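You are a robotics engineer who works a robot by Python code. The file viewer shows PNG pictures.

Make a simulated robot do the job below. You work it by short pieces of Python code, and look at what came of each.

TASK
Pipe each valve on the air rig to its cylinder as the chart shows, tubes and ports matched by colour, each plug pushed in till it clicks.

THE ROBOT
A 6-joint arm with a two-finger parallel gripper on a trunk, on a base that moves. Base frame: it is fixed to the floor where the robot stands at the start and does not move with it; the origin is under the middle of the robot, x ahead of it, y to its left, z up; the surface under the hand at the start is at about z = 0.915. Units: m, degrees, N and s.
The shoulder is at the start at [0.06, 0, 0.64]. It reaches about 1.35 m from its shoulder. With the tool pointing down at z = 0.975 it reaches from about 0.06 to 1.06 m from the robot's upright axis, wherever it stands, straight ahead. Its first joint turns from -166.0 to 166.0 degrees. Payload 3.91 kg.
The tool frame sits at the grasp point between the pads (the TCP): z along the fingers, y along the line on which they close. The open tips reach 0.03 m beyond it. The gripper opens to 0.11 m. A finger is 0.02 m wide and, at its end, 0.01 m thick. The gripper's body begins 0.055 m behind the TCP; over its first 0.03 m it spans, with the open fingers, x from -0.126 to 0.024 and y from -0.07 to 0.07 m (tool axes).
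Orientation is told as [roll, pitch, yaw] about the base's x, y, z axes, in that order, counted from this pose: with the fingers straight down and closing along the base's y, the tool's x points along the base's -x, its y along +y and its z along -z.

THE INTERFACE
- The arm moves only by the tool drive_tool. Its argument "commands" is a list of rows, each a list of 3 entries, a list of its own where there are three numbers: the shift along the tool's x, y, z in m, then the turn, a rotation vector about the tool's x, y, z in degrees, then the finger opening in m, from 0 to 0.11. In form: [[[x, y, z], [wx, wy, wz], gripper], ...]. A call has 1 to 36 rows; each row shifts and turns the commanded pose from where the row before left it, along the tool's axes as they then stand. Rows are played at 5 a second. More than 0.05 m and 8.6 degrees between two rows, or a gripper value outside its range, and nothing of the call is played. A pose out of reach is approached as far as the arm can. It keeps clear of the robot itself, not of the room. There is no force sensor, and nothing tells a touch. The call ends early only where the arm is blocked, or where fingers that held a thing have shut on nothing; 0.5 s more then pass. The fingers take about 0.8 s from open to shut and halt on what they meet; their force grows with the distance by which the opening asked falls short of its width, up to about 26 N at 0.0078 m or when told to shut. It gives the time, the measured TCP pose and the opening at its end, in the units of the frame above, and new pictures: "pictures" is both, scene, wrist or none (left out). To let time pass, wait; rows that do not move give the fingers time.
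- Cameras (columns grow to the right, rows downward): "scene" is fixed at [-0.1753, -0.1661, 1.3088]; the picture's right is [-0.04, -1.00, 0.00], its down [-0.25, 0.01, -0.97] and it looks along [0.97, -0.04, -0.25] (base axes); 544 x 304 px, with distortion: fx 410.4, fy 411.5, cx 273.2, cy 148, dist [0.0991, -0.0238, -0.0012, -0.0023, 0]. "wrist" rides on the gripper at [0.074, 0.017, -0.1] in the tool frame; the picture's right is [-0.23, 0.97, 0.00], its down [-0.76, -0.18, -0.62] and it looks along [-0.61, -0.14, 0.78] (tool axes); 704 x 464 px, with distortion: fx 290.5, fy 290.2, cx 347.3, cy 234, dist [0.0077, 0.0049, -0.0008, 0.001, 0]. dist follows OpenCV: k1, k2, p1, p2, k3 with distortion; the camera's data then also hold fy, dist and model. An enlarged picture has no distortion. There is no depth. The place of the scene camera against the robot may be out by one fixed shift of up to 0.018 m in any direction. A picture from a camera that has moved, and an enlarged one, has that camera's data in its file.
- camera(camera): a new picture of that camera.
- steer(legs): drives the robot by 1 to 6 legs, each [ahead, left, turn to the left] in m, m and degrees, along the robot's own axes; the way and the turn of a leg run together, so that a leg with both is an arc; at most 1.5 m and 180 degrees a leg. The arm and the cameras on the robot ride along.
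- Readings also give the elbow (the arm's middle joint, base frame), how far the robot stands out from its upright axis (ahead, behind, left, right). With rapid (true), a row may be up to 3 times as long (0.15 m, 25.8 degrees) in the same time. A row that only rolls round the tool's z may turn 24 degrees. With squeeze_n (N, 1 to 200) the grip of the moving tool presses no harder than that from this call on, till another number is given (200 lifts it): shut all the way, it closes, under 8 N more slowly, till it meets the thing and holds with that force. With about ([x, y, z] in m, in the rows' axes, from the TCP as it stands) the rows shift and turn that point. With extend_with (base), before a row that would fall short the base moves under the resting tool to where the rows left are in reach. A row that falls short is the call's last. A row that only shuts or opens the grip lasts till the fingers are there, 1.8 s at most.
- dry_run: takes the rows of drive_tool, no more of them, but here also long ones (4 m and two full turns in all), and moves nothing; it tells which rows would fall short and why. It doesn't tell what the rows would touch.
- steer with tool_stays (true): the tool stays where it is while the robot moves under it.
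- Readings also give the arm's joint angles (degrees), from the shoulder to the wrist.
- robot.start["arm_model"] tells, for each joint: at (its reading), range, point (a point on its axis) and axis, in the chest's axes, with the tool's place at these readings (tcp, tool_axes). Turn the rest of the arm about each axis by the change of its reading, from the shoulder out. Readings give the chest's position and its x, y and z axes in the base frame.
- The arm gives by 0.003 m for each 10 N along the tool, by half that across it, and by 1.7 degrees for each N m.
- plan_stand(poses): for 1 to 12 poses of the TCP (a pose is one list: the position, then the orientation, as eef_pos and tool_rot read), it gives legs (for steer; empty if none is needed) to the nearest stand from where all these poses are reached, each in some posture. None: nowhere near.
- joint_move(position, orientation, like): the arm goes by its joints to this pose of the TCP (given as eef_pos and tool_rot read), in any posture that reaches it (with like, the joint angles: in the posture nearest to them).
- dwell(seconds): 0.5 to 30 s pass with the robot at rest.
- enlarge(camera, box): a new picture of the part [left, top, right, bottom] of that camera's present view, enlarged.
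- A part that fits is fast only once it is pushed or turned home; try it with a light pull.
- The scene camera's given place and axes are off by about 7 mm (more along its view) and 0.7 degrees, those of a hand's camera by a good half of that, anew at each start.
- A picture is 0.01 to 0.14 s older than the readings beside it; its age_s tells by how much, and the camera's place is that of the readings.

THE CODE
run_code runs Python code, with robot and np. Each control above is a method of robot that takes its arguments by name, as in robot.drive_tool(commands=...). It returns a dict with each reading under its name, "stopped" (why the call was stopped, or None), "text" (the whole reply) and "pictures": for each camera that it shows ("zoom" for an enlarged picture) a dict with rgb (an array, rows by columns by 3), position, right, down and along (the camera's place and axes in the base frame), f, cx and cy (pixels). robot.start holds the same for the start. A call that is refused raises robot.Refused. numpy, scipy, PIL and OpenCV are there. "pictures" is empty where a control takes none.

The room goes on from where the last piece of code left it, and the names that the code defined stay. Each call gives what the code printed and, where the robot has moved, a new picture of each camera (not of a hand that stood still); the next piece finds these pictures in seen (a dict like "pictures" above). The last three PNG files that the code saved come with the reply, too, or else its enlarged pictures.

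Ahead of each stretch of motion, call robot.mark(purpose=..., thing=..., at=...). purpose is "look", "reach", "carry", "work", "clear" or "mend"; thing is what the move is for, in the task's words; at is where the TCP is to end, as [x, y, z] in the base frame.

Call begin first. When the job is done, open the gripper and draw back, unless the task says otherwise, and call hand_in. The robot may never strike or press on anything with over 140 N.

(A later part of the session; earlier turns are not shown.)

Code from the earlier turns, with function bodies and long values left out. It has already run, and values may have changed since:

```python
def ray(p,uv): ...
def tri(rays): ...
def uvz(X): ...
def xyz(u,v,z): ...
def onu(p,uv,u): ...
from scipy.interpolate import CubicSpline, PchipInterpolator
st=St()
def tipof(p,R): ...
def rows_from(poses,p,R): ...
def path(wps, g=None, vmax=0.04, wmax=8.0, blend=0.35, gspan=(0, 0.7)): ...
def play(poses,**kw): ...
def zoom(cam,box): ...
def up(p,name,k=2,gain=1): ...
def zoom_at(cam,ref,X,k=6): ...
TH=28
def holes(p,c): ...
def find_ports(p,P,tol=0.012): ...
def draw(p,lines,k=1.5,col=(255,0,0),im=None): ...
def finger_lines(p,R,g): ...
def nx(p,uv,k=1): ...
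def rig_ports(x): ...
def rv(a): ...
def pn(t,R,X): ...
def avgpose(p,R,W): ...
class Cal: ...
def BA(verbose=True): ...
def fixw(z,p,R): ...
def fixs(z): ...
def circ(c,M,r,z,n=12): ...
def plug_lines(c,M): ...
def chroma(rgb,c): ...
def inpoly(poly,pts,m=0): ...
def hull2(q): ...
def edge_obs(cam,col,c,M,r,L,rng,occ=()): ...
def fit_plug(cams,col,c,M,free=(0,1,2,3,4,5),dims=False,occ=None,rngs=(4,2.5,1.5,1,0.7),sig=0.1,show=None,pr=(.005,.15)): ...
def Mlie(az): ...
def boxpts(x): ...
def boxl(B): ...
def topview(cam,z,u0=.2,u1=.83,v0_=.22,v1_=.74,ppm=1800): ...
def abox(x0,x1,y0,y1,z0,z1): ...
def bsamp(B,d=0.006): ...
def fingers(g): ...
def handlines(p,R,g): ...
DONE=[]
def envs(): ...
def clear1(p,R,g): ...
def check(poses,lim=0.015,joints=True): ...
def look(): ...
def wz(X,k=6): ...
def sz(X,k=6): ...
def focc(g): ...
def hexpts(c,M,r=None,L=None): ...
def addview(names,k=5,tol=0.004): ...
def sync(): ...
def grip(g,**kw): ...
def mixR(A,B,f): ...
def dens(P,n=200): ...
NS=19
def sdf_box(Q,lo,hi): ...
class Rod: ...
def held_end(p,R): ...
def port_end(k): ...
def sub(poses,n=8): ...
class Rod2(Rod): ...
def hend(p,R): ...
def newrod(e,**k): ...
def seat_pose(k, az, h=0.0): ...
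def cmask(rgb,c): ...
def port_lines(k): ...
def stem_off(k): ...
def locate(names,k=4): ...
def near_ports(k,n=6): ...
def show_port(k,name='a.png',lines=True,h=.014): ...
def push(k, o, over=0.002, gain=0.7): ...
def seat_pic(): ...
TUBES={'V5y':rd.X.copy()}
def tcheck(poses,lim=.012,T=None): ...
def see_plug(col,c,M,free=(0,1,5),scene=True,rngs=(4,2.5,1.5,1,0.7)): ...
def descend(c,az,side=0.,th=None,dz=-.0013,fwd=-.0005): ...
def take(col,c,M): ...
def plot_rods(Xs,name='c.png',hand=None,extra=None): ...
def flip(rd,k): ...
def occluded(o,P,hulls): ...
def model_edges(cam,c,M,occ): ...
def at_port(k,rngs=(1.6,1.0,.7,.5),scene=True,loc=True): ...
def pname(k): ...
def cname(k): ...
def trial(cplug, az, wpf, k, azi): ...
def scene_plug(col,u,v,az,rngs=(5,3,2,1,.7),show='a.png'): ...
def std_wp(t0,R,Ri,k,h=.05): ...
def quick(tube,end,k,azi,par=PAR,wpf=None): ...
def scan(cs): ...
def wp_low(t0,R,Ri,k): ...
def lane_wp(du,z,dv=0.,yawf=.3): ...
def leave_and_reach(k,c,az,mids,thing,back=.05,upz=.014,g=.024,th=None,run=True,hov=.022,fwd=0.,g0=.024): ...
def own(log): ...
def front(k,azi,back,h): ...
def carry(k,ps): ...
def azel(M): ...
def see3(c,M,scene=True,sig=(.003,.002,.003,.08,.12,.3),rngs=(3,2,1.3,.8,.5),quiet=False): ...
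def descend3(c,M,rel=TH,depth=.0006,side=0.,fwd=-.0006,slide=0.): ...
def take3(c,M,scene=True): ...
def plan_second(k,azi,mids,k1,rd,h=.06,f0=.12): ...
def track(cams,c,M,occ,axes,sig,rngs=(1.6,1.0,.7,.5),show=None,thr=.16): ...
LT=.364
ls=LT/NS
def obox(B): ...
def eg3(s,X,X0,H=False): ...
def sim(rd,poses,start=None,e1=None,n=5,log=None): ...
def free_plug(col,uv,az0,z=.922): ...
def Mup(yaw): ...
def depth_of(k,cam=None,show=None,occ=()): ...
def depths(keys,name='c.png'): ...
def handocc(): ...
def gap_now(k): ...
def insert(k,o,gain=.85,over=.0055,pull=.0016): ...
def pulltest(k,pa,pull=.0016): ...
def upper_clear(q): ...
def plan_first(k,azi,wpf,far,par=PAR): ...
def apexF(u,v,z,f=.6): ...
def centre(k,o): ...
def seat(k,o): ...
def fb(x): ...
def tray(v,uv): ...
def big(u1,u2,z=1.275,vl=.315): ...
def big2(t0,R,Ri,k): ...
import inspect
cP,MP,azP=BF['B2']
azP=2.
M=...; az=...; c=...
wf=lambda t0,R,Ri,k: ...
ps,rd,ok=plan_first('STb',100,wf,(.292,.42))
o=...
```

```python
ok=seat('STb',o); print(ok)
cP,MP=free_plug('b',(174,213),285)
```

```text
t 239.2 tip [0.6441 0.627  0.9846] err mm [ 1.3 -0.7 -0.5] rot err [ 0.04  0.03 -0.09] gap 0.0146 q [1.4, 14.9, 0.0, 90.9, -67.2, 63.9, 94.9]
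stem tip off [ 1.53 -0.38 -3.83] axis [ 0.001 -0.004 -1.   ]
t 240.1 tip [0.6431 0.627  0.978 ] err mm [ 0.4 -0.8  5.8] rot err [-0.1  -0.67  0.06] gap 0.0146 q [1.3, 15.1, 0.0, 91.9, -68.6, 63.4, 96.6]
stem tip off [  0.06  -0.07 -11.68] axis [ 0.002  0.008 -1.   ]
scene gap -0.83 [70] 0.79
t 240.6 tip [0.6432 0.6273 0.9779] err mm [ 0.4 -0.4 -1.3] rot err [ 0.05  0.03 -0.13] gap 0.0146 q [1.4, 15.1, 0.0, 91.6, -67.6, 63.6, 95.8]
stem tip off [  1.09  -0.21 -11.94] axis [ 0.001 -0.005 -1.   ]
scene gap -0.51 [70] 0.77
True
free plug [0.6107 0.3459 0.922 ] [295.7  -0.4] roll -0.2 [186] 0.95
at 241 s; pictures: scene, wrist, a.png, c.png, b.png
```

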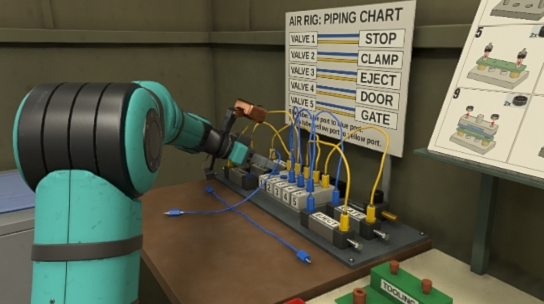

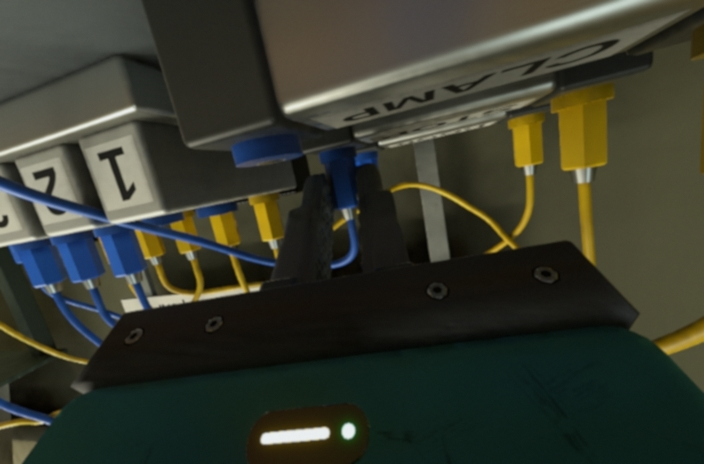

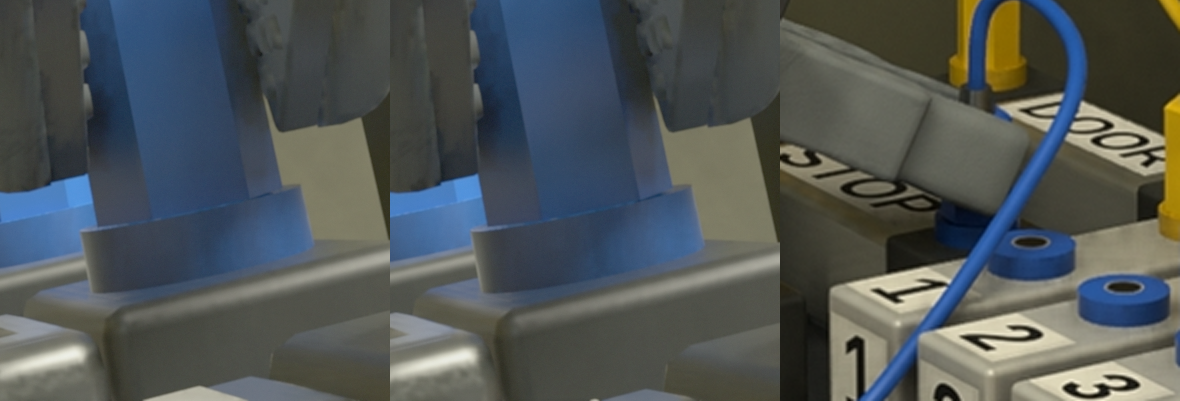

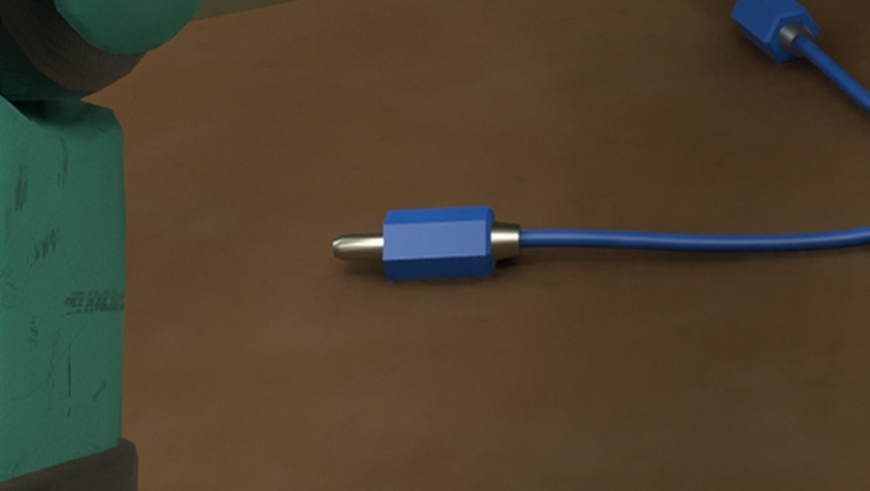

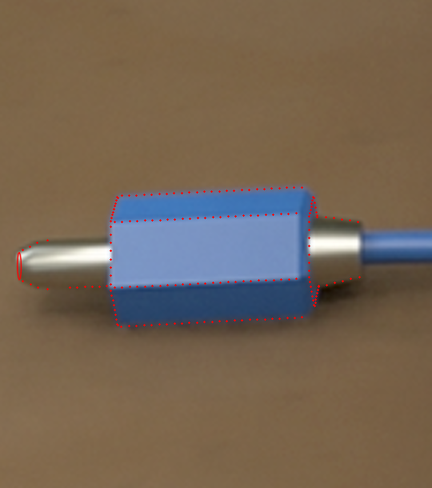

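```python
DONE.append('STb'); TUBES['cur']=rd.X.copy(); azP,tlP=azel(MP)
ok=leave_and_reach('STb',cP,azP,[(.655,.51,1.025,.12),(.63,.40,1.025,.65)],'other plug of the blue tube in STOP',back=.04,upz=.018,g0=.023,th=TH)
if ok: c,M=see3(cP,MP)
depths(['STb','CLy'])
up(sz(xyz(.55,.55,1.02),2.2),'b.png')
```

```text
rows 15 near: {'fing/ST': (13.7, 0), 'fing/portSTb': (8.5, 0), 'fing/plugSTb': (1.2, 0)}
 q min [ -5.   6.  83. -68.  64.  72.] max [ 9. 15. 96. 27. 86. 96.] step [2. 2. 3. 8. 3. 3.]
tubes: {'copper/V2y': [(0, 0)], 'copper/cur': [(13, 5), (14, -1)]}
at grip {('copper', 'table'): 11.8, ('fing', 'table'): 1.0}
t 241.2 tip [0.6421 0.6279 0.9784] err mm [-1.6  0.1  0.7] rot err [-0.05  0.19 -0.04] gap 0.0224 q [1.4, 14.9, 0.0, 91.5, -67.4, 63.6, 95.5]
t 244.7 tip [0.6109 0.3478 0.9423] err mm [ 0.2  1.9 -0.4] rot err [-0.15 -0.1  -0.09] gap 0.0224 q [8.6, 6.2, 0.0, 96.2, 27.2, 85.0, 72.2]
plug [0.6125 0.3465 0.9212] az,tilt [296.9   0.3] roll -0.1 [168, 176] 0.96 | in tool [-8.1  0.6 49.3] [0.881 0.021 0.472]
STb gap mm -0.44 [175] 0.83
CLy gap mm -0.66 [102] 0.91
at 245 s; pictures: scene, wrist, a.png, c.png, b.png
```

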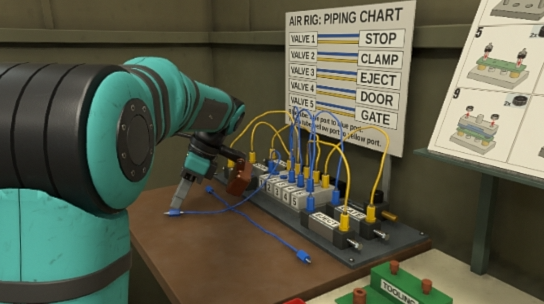

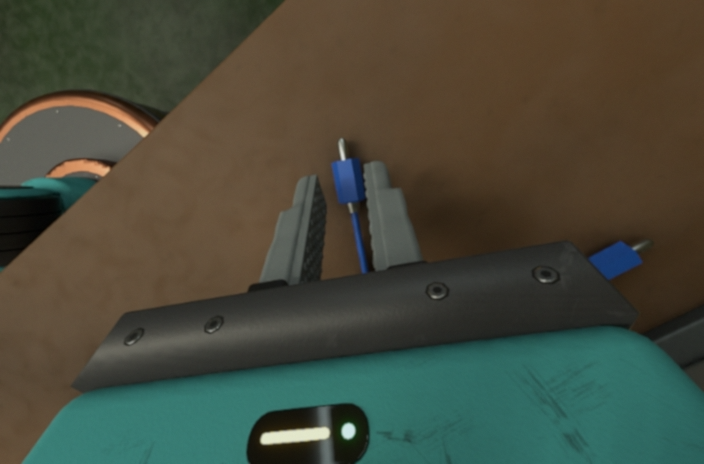

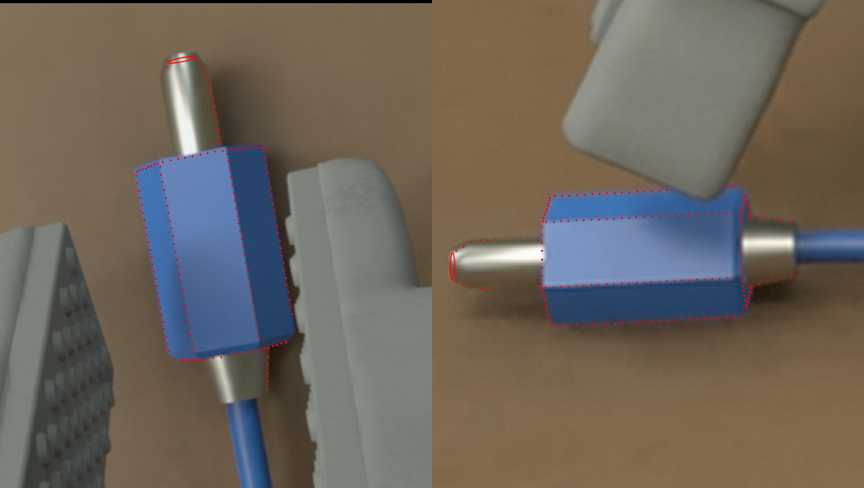

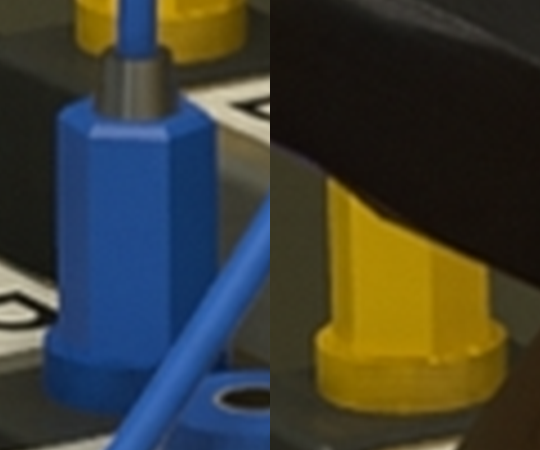

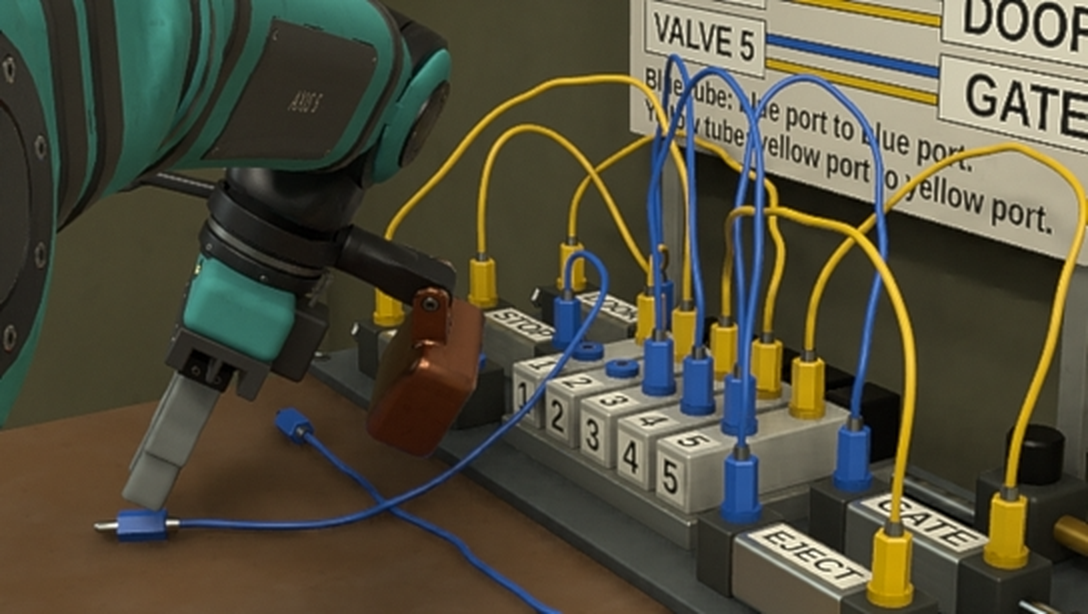

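```python
descend3(c,M,depth=.0002,fwd=-.001); ok=take3(c,M); print(ok)
if ok:
    TUBES.pop('cur',None)
    ps,r3,ok=plan_second('V1b',95,[(.592,.48,1.02,.85),(.585,.575,1.02,1)],'STb',rd,h=.04); print(ok)
```

```text
rows 3 near: {'fing/table': (1.3, 2)}
t 245.7 tip [0.6115 0.3458 0.9209] err mm [-0.6 -1.5 -0.1] rot err [-0.11  0.3   0.21] gap 0.0224 q [8.6, 6.3, 0.0, 98.2, 27.6, 82.5, 72.6]
plug [0.6124 0.3466 0.9216] az,tilt [296.9   2.1] roll 0.0 [175, 84] 0.93 | in tool [ 0.2  0.6 30.2] [ 0.866 -0.003  0.501]
t 246.2 tip [0.6114 0.3457 0.9228] err mm [-0.7 -1.7  1.8] rot err [-0.11  0.3   0.21] gap 0.0146 q [8.6, 6.3, 0.0, 98.1, 27.6, 82.7, 72.6]
plug [0.6116 0.3461 0.9222] az,tilt [297.7   1.2] roll 0.4 [125, 93] 0.93 | in tool [ 0.2  0.1 30.3] [0.873 0.011 0.488]
True
rows 15 near: {'fing/valves': (7.0, 14), 'fing/vports': (1.0, 14)}
 q min [ -4.   3.  92. -66.  57.  73.] max [  9.   8. 100.  28.  83.  92.] step [2. 1. 2. 8. 3. 2.]
tubes: {}
own tube near {'copper': [0, 1, 14, 15, 16]}
max span 0.272 start 0.275 twist -38
True
at 246 s; pictures: scene, wrist, a.png, c.png
```

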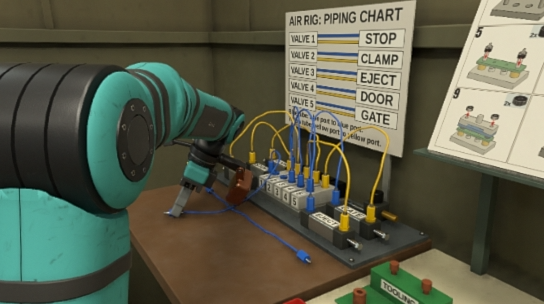

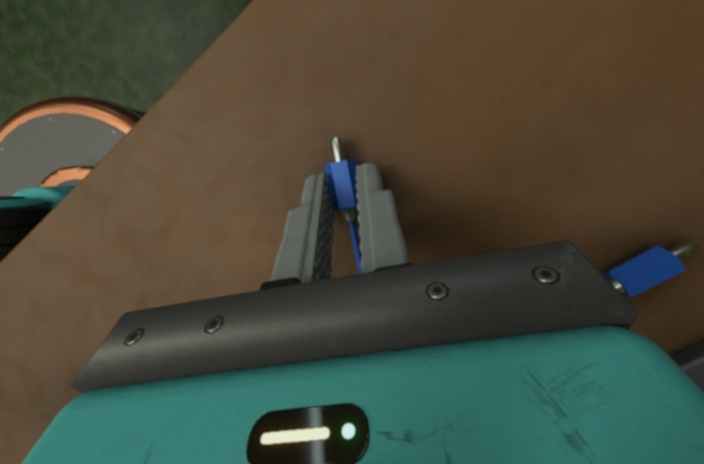

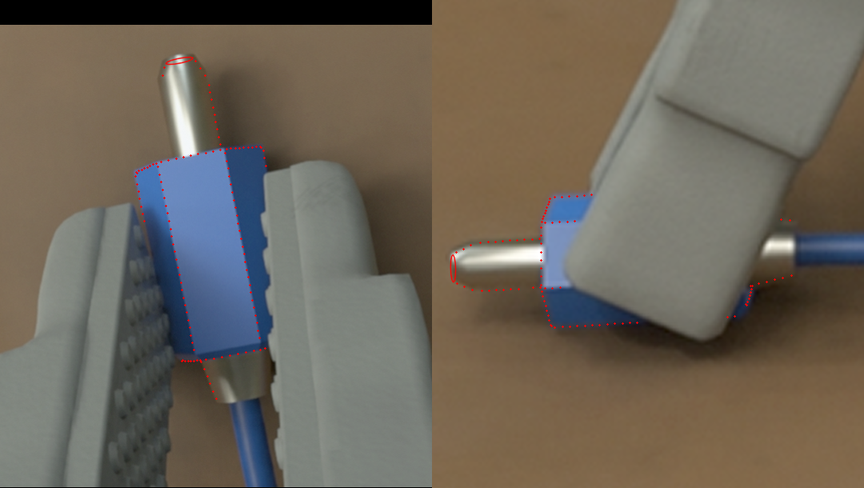

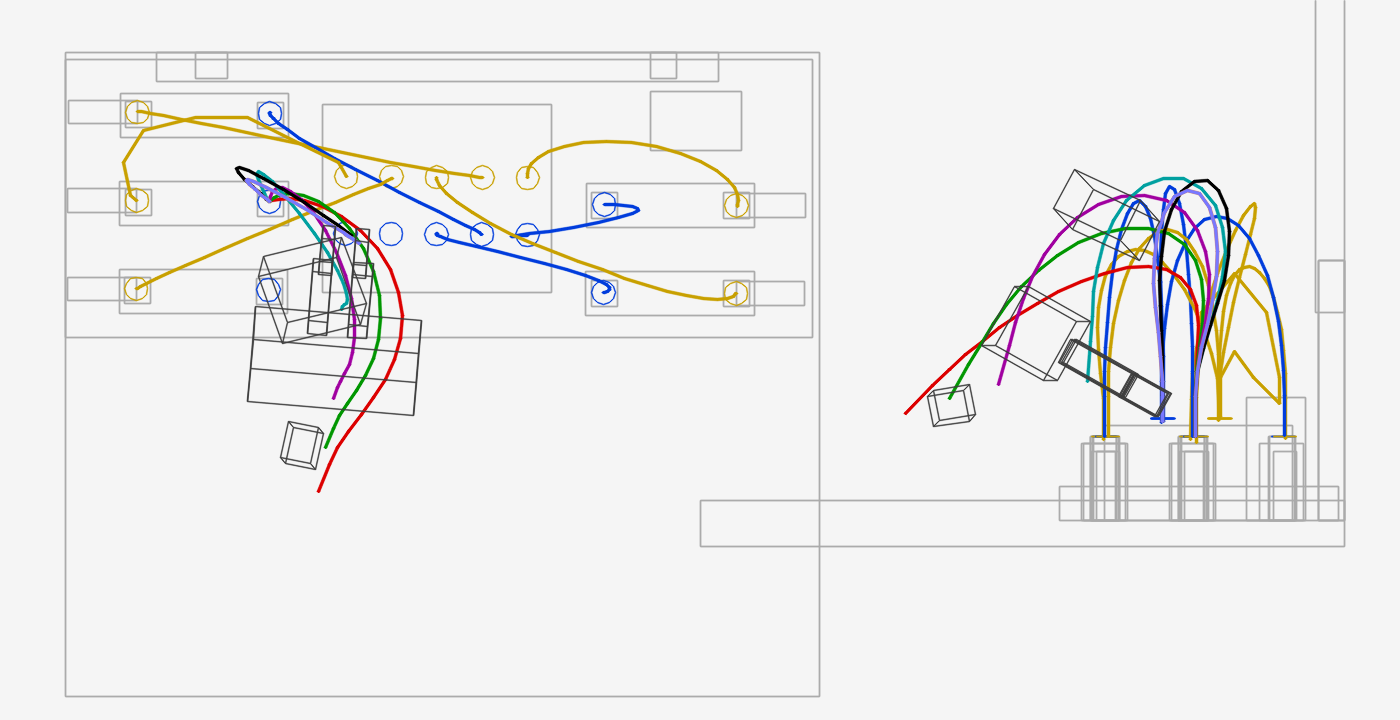

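```python
o=carry('V1b',ps)
```

```text
t 249.5 tip [0.5836 0.5978 1.0088] err mm [-0.8 -2.8  0.1] rot err [-0.11 -0.33 -0.34] gap 0.0146 q [2.9, 6.6, 0.0, 98.4, -65.1, 57.9, 90.2]
located by ['V2b', 'CLb'] shift [-0.12  0.1   0.05] [ 0.04 -0.03 -0.02] max res 0.2
in-hand change mm [ 0.03 -1.1   0.07] deg [ 1.7 -0.4  0.5] [132, 73] 0.95
stem tip off [-0.38 -3.75  6.46] axis [ 0.002 -0.023 -1.   ]
at 250 s; pictures: scene, wrist, b.png, a.png
```

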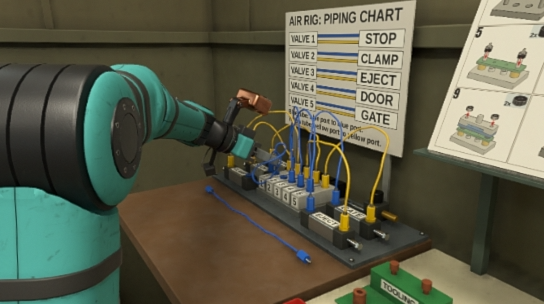

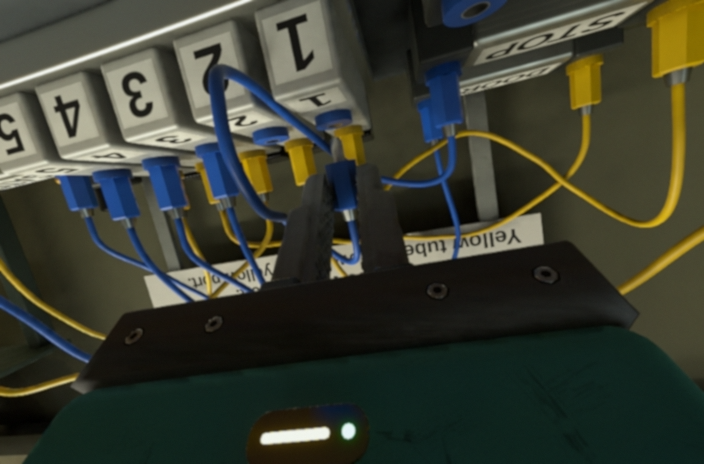

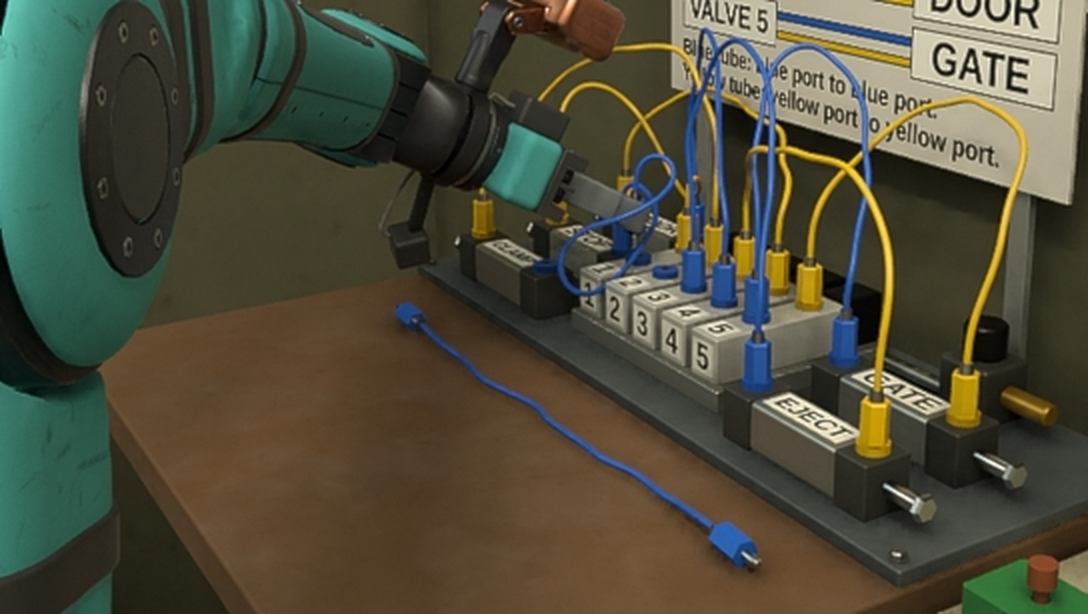

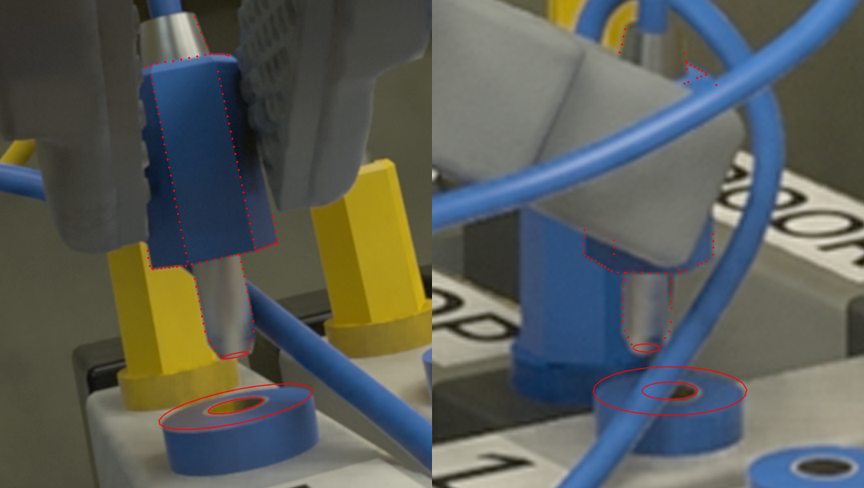

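```python
Wf=look(); X0=xyz(.58,.58,1.0); zS=sz(X0,4); zW=wz(xyz(.58,.59,.99),2)
up(zS,'a.png',2); up(zW,'b.png',1.6)
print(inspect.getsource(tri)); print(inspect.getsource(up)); print(zS['rgb'].shape,zW['rgb'].shape)
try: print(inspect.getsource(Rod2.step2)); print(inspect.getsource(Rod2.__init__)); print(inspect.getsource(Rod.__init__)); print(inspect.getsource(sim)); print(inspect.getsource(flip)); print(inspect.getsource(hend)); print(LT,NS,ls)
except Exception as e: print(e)
```

```text
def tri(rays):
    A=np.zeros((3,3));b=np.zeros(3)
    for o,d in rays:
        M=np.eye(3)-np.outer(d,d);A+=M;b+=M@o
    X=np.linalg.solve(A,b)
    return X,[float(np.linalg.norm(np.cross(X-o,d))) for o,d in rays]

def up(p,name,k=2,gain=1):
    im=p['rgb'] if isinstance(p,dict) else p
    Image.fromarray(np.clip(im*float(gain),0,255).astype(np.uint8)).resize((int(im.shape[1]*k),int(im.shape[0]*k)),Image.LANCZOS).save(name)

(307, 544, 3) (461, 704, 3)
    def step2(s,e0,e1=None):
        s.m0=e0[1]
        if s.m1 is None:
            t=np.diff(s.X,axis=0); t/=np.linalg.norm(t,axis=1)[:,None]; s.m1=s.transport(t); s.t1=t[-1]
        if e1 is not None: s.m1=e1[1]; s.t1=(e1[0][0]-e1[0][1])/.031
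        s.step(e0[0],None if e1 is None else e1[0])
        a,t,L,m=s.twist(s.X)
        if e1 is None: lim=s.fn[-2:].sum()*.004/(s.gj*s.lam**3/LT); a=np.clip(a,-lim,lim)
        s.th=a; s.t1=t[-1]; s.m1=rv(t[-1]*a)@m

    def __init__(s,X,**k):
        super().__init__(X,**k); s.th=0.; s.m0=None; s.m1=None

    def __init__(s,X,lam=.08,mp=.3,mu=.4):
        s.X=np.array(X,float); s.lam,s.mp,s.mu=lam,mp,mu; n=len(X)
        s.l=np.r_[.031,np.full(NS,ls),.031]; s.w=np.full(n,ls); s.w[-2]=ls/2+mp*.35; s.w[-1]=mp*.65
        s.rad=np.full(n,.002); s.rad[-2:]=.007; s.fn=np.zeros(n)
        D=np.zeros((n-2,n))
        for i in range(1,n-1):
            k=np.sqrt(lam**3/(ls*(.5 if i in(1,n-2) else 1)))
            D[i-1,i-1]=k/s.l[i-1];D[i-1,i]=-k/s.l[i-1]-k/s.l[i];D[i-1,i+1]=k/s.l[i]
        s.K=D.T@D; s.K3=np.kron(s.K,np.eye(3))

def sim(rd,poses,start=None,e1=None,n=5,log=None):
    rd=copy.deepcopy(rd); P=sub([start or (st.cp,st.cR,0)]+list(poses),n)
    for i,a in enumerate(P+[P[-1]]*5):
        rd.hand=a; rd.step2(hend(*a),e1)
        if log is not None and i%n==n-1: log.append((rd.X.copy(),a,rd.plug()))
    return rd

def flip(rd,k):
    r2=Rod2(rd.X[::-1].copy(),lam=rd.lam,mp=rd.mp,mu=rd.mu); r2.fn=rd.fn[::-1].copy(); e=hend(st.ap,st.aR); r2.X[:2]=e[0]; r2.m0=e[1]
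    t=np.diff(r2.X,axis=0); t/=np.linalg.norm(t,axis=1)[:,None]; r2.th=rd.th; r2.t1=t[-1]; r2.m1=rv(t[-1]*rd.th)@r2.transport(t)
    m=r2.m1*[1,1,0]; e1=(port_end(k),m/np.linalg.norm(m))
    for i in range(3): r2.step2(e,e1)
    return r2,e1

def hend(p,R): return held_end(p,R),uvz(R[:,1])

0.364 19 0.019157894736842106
at 250 s; pictures: a.png, b.png
```

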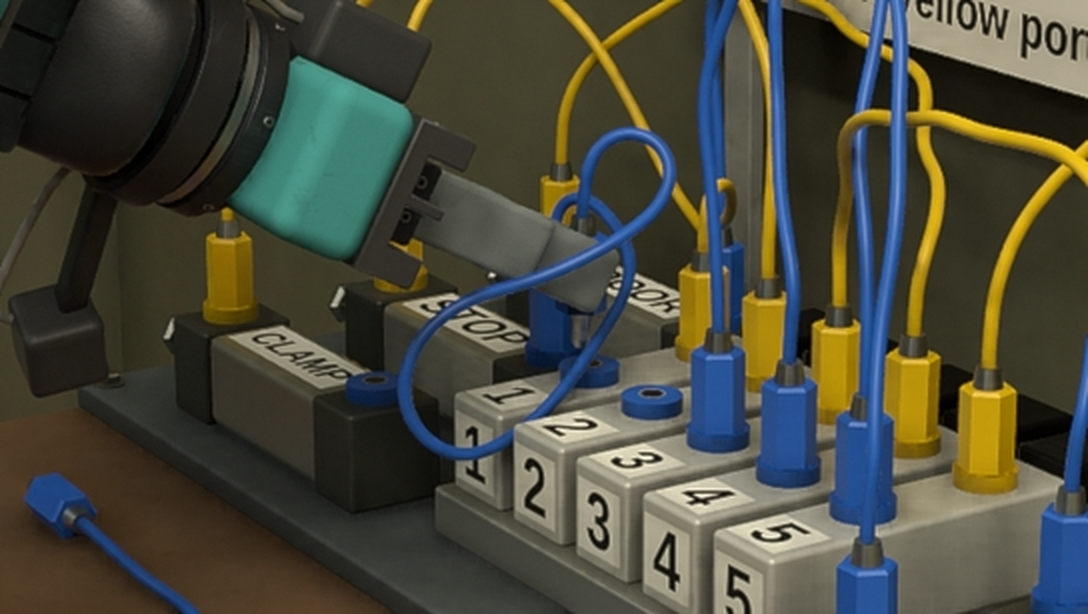

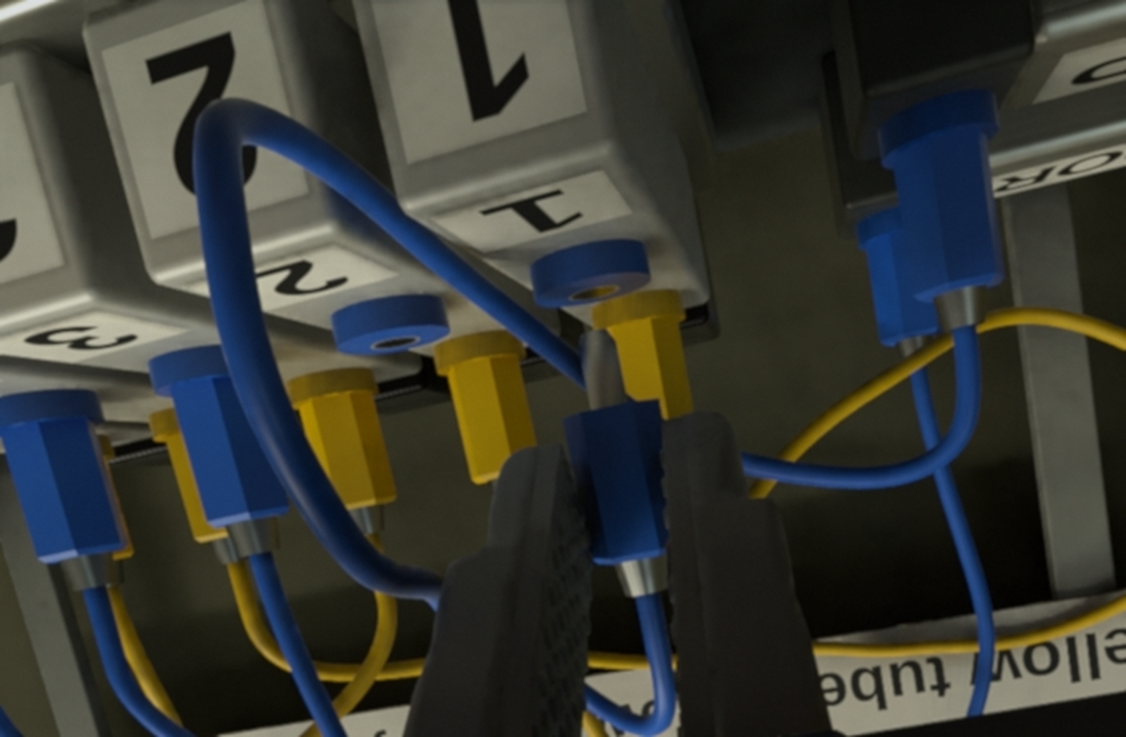

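```python
Sp=np.array([(586,215),(588,175),(603,143),(630,133),(660,148),(668,178),(650,215),(600,250),(540,276),(470,300),(425,335),(405,385),(418,432),(470,455),(510,438),(540,412),(580,368),(612,318),(627,275),(618,230),(598,205),(578,200),(558,215),(550,250),(550,275)])/2
Wp=np.array([(650,597),(658,680),(640,725),(590,700),(440,590),(370,565),(300,480),(245,370),(220,230),(228,122),(300,145),(420,238),(500,305),(580,372),(745,466),(860,478),(930,460),(965,410),(965,330)])/1.6
def pl_d(P,q):
    A,B=P[:-1],P[1:]; d=B-A; t=np.clip(((q[:,None]-A)*d).sum(2)/(d*d).sum(1),0,1); return np.linalg.norm(q[:,None]-(A+t[...,None]*d),axis=2).min(1)
pairs=[(0,0),(3,2),(6,None),(9,5),(11,7),(13,9),(15,11),(17,13),(21,15),(24,18)]
K_=[]
for i,j in pairs:
    if j is None: K_.append(uvz(onu(zS,Sp[i],.555))); continue
    X,e=tri([ray(zS,Sp[i]),ray(zW,Wp[j])]); K_.append(uvz(X)); print(uvz(X),np.round(e[0]*1000,1))
K_=np.array(K_); s=np.r_[0,np.cumsum(np.linalg.norm(np.diff(K_,axis=0),axis=1))]; C_=CubicSpline(s,K_)(np.linspace(0,s[-1],200)); s2=np.r_[0,np.cumsum(np.linalg.norm(np.diff(C_,axis=0),axis=1))]; print('len',s2[-1])
Xn=np.array([np.interp(np.linspace(0,s2[-1],NS+1),s2,C_[:,i]) for i in range(3)]).T
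e=hend(st.ap,st.aR); Xreal=np.vstack([e[0][0],Xn,port_end('STb')[0]]); print(e[0],port_end('STb'))
plot_rods([Xreal],hand=(st.ap,st.aR))
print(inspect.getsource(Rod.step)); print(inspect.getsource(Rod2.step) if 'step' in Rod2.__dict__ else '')
```

```text
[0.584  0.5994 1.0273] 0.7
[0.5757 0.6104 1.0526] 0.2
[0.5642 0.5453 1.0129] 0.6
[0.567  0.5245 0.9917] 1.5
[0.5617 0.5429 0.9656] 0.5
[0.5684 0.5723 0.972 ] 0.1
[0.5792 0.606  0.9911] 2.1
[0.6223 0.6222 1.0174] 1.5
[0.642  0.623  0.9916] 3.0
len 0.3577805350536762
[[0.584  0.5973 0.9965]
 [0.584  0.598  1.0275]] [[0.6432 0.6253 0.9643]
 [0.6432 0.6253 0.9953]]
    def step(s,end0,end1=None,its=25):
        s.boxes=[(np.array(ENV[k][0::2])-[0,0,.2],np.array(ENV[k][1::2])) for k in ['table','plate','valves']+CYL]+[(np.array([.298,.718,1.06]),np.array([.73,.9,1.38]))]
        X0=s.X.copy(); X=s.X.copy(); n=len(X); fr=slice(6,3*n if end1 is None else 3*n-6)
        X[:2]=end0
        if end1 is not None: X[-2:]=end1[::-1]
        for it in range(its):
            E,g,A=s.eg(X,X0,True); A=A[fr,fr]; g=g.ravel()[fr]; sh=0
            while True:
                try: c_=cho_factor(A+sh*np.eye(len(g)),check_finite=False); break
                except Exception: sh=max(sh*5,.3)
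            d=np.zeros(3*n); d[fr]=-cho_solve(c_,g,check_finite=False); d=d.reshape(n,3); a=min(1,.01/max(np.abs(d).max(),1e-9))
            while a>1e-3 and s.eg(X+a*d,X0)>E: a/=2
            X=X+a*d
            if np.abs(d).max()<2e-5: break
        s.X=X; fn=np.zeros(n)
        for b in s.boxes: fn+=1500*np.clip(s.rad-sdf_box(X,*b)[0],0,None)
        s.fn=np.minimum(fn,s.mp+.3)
at 250 s; pictures: c.png
```

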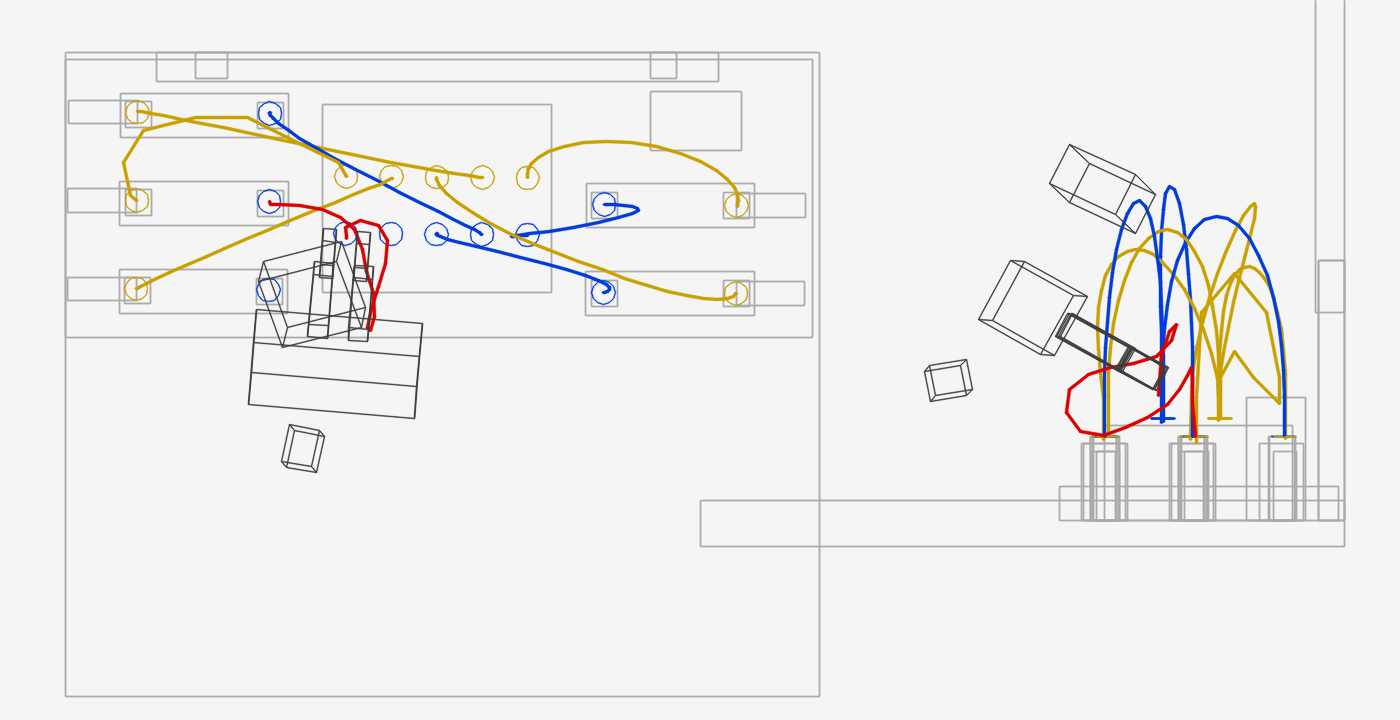

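```python
def real_rod(lam,th=0.):
    r=Rod2(Xreal[::-1].copy(),lam=lam,mp=.35,mu=.3); r.th=th
    return flip(r,'STb')
res=[]
for lam in (.05,.06,.07,.08,.1):
    r2,e1=real_rod(lam)
    r_=sim(r2,[(st.cp,st.cR,.0145)]*2,e1=e1,n=3); print(lam,'zmax',r_.X[:,2].max().round(3),'vmin',r_.X[:,1].min().round(3),'dev',np.linalg.norm(r_.X-Xreal,axis=1).max().round(3),np.degrees(r_.th).round()); res.append(r_.X)
plot_rods([Xreal]+res)
```

```text
0.05 zmax 1.047 vmin 0.549 dev 0.066 -49.0
0.06 zmax 1.054 vmin 0.507 dev 0.059 158.0
0.07 zmax 1.062 vmin 0.514 dev 0.057 166.0
0.08 zmax 1.074 vmin 0.599 dev 0.178 -62.0
0.1 zmax 1.154 vmin 0.599 dev 0.23 -128.0
at 250 s; pictures: c.png
```

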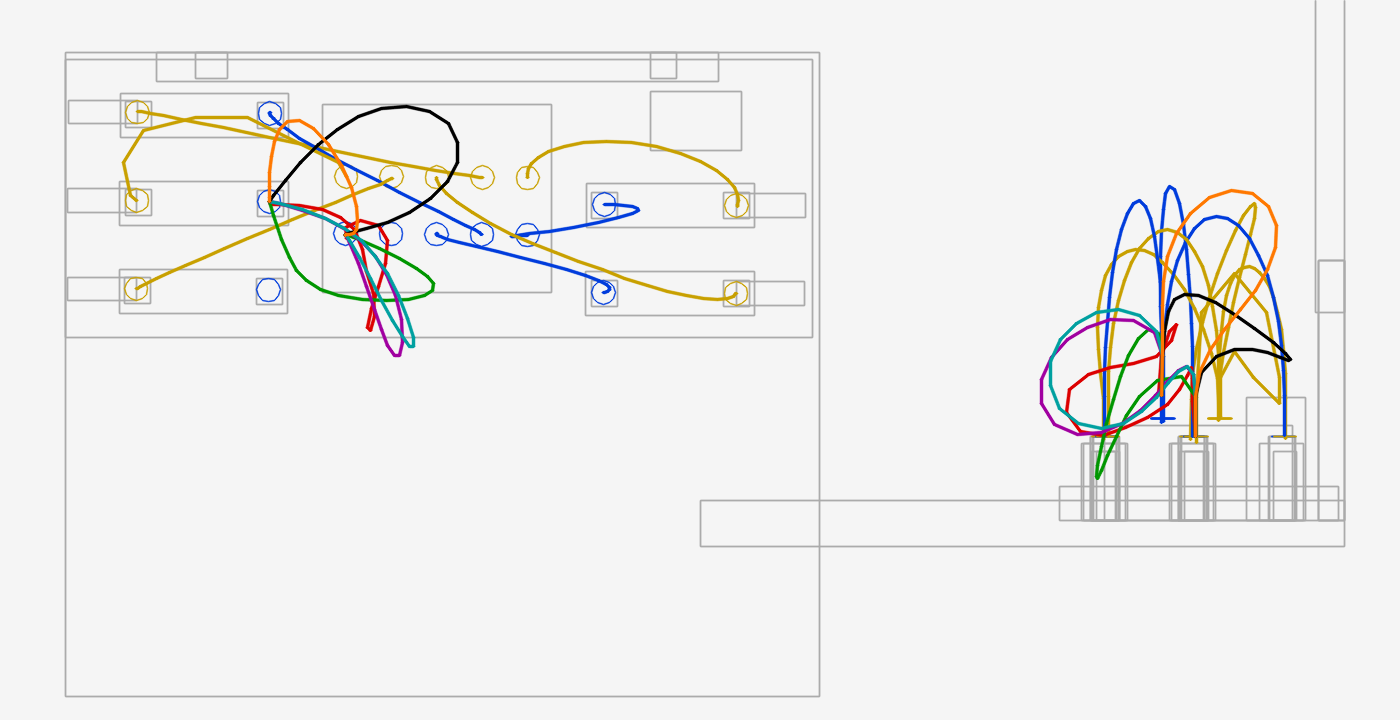

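```python
sync(); Ri=seat_pose('V1b',95)[1]
ps=path([(xyz(.583,.565,1.07),Ri),(xyz(.585,.56,1.20),Ri)]); ps=[(p,R,0.) for p,R,g in ps]; pg=[(p,R,.0145) for p,R,g in ps]
ok=check(pg); tcheck(pg)
r2,e1=real_rod(.07); log=[]; rT=sim(r2,ps,e1=e1,log=log,n=4); own(log); print('span',np.linalg.norm(rT.X[1]-rT.X[-2]))
if ok:
    robot.mark(purpose='mend',thing='raise the drooping loop of the blue tube from STOP off valves 1 and 2',at=ps[-1][0].tolist())
    play(ps); up(sz(xyz(.58,.58,1.1),1.7),'b.png')
plot_rods([l[0] for l in log],hand=pg[-1])
```

```text
rows 6 near: {}
 q min [ -0.   4.  81. -65.  58.  74.] max [  3.   7.  98. -59.  70.  90.] step [1. 1. 4. 2. 3. 4.]
tubes: {}
own tube near {}
span 0.2397932922455026
t 251.5 tip [0.585  0.5611 1.2011] err mm [0.  1.1 1.1] rot err [0.05 0.26 0.19] gap 0.0146 q [-0.1, 4.6, 0.0, 81.2, -58.4, 69.8, 74.0]
at 251 s; pictures: scene, wrist, b.png, c.png
```

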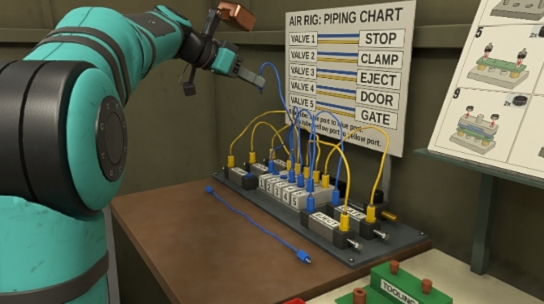

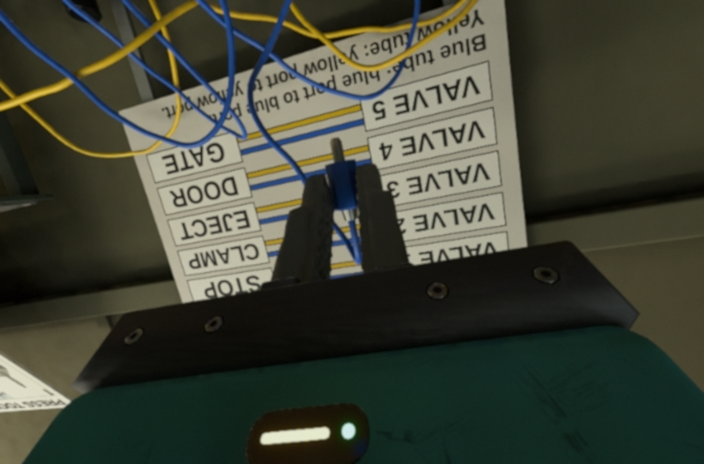

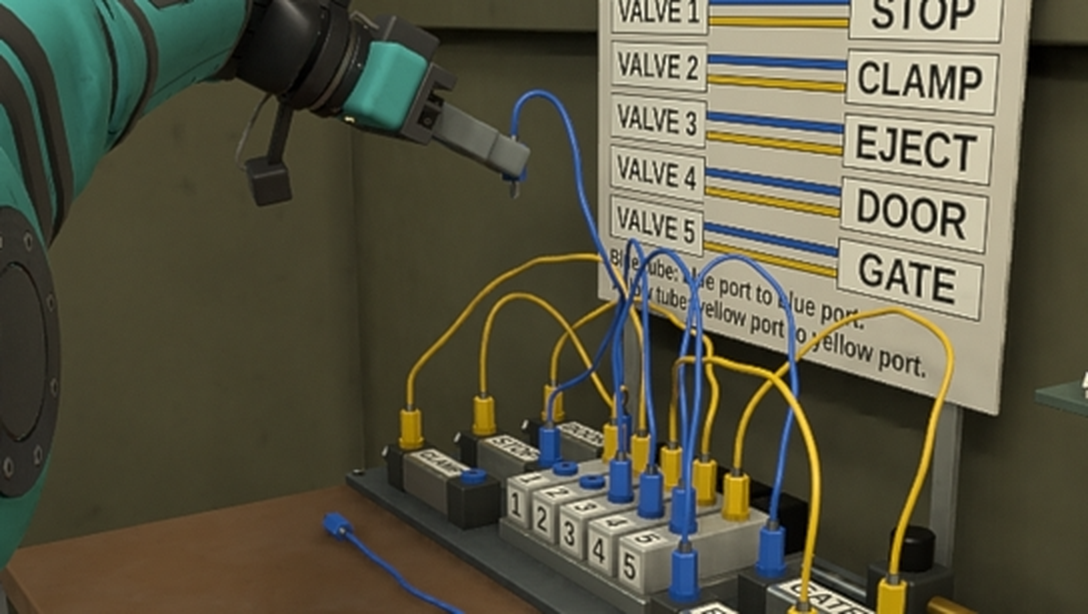

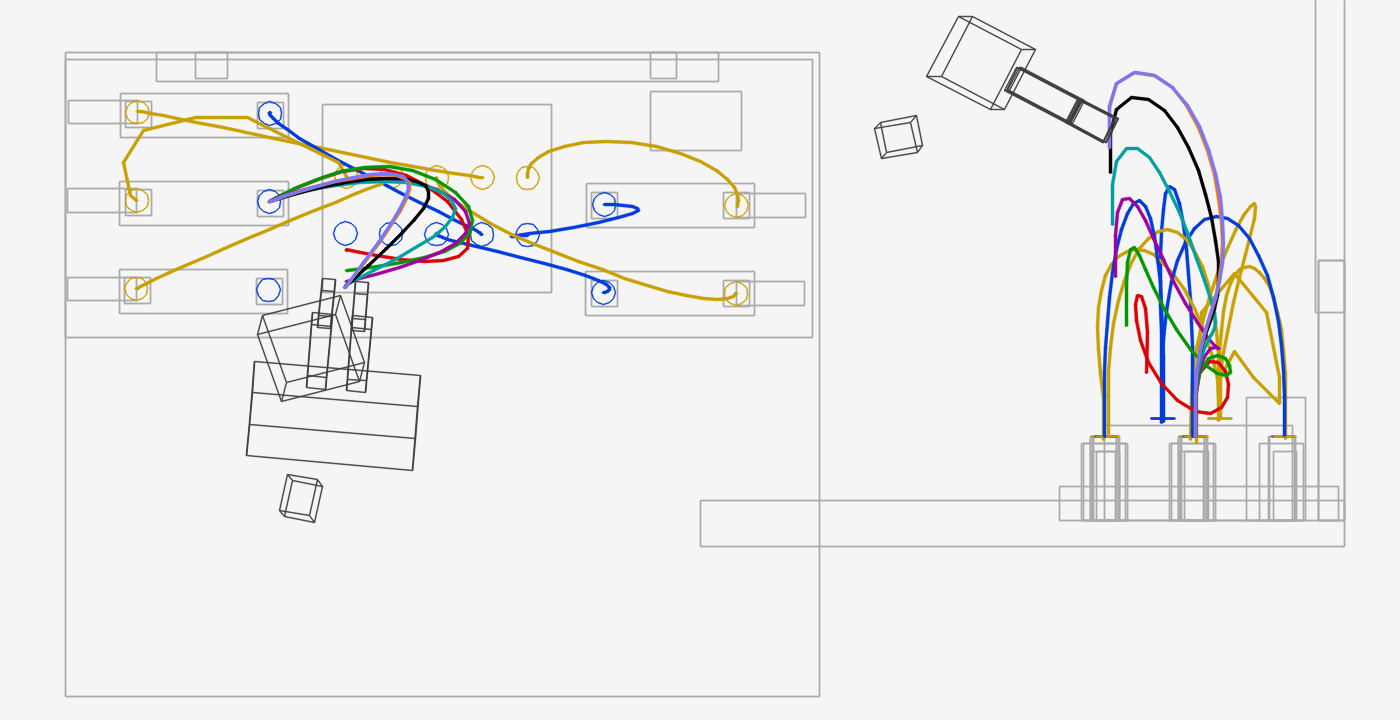

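```python
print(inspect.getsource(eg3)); print(Rod2.eg, Rod.eg)
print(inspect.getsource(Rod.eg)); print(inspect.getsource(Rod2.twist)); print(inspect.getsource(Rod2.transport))
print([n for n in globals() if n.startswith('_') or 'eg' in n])
Wf=look(); zS=sz(xyz(.6,.6,1.12),2.2); up(zS,'a.png',2); up(Wf,'b.png',1.6)
```

```text
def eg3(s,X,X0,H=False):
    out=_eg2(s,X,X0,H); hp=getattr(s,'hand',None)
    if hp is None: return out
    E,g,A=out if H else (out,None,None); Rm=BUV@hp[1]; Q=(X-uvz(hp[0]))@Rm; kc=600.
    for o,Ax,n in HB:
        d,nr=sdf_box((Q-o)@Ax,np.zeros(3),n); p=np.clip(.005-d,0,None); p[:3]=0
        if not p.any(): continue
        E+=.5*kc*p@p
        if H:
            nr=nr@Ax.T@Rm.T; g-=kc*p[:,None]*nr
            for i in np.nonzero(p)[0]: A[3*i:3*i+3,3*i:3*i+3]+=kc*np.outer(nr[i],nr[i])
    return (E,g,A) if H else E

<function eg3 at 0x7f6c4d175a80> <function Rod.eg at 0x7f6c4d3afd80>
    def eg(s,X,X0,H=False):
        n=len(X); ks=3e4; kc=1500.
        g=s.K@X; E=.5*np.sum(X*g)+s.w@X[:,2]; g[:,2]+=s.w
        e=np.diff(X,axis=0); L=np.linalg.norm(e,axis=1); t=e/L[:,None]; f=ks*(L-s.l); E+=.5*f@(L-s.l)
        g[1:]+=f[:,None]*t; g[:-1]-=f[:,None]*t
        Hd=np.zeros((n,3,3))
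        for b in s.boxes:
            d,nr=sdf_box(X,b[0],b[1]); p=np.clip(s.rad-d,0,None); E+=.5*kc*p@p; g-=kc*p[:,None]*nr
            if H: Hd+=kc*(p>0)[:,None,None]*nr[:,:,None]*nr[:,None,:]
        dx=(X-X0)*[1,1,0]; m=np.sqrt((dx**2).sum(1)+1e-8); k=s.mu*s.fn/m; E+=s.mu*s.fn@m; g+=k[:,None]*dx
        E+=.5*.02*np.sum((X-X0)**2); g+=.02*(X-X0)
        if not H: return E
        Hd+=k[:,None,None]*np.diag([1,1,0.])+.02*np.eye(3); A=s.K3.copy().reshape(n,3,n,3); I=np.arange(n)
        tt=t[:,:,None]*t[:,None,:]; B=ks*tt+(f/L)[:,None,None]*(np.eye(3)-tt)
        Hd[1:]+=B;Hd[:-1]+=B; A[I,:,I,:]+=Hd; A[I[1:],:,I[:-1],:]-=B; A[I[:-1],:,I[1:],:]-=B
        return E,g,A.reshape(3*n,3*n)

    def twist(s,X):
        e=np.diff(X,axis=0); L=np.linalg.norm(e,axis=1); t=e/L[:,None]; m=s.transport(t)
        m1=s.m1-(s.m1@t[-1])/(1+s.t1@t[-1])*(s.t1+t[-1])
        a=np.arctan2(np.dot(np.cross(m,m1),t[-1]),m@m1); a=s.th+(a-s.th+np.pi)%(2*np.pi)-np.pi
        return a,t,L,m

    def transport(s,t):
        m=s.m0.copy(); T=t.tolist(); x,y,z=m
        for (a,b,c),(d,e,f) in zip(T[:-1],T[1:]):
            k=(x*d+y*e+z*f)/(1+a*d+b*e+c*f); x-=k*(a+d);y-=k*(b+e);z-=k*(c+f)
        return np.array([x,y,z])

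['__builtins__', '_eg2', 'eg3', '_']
at 251 s; pictures: a.png, b.png
```

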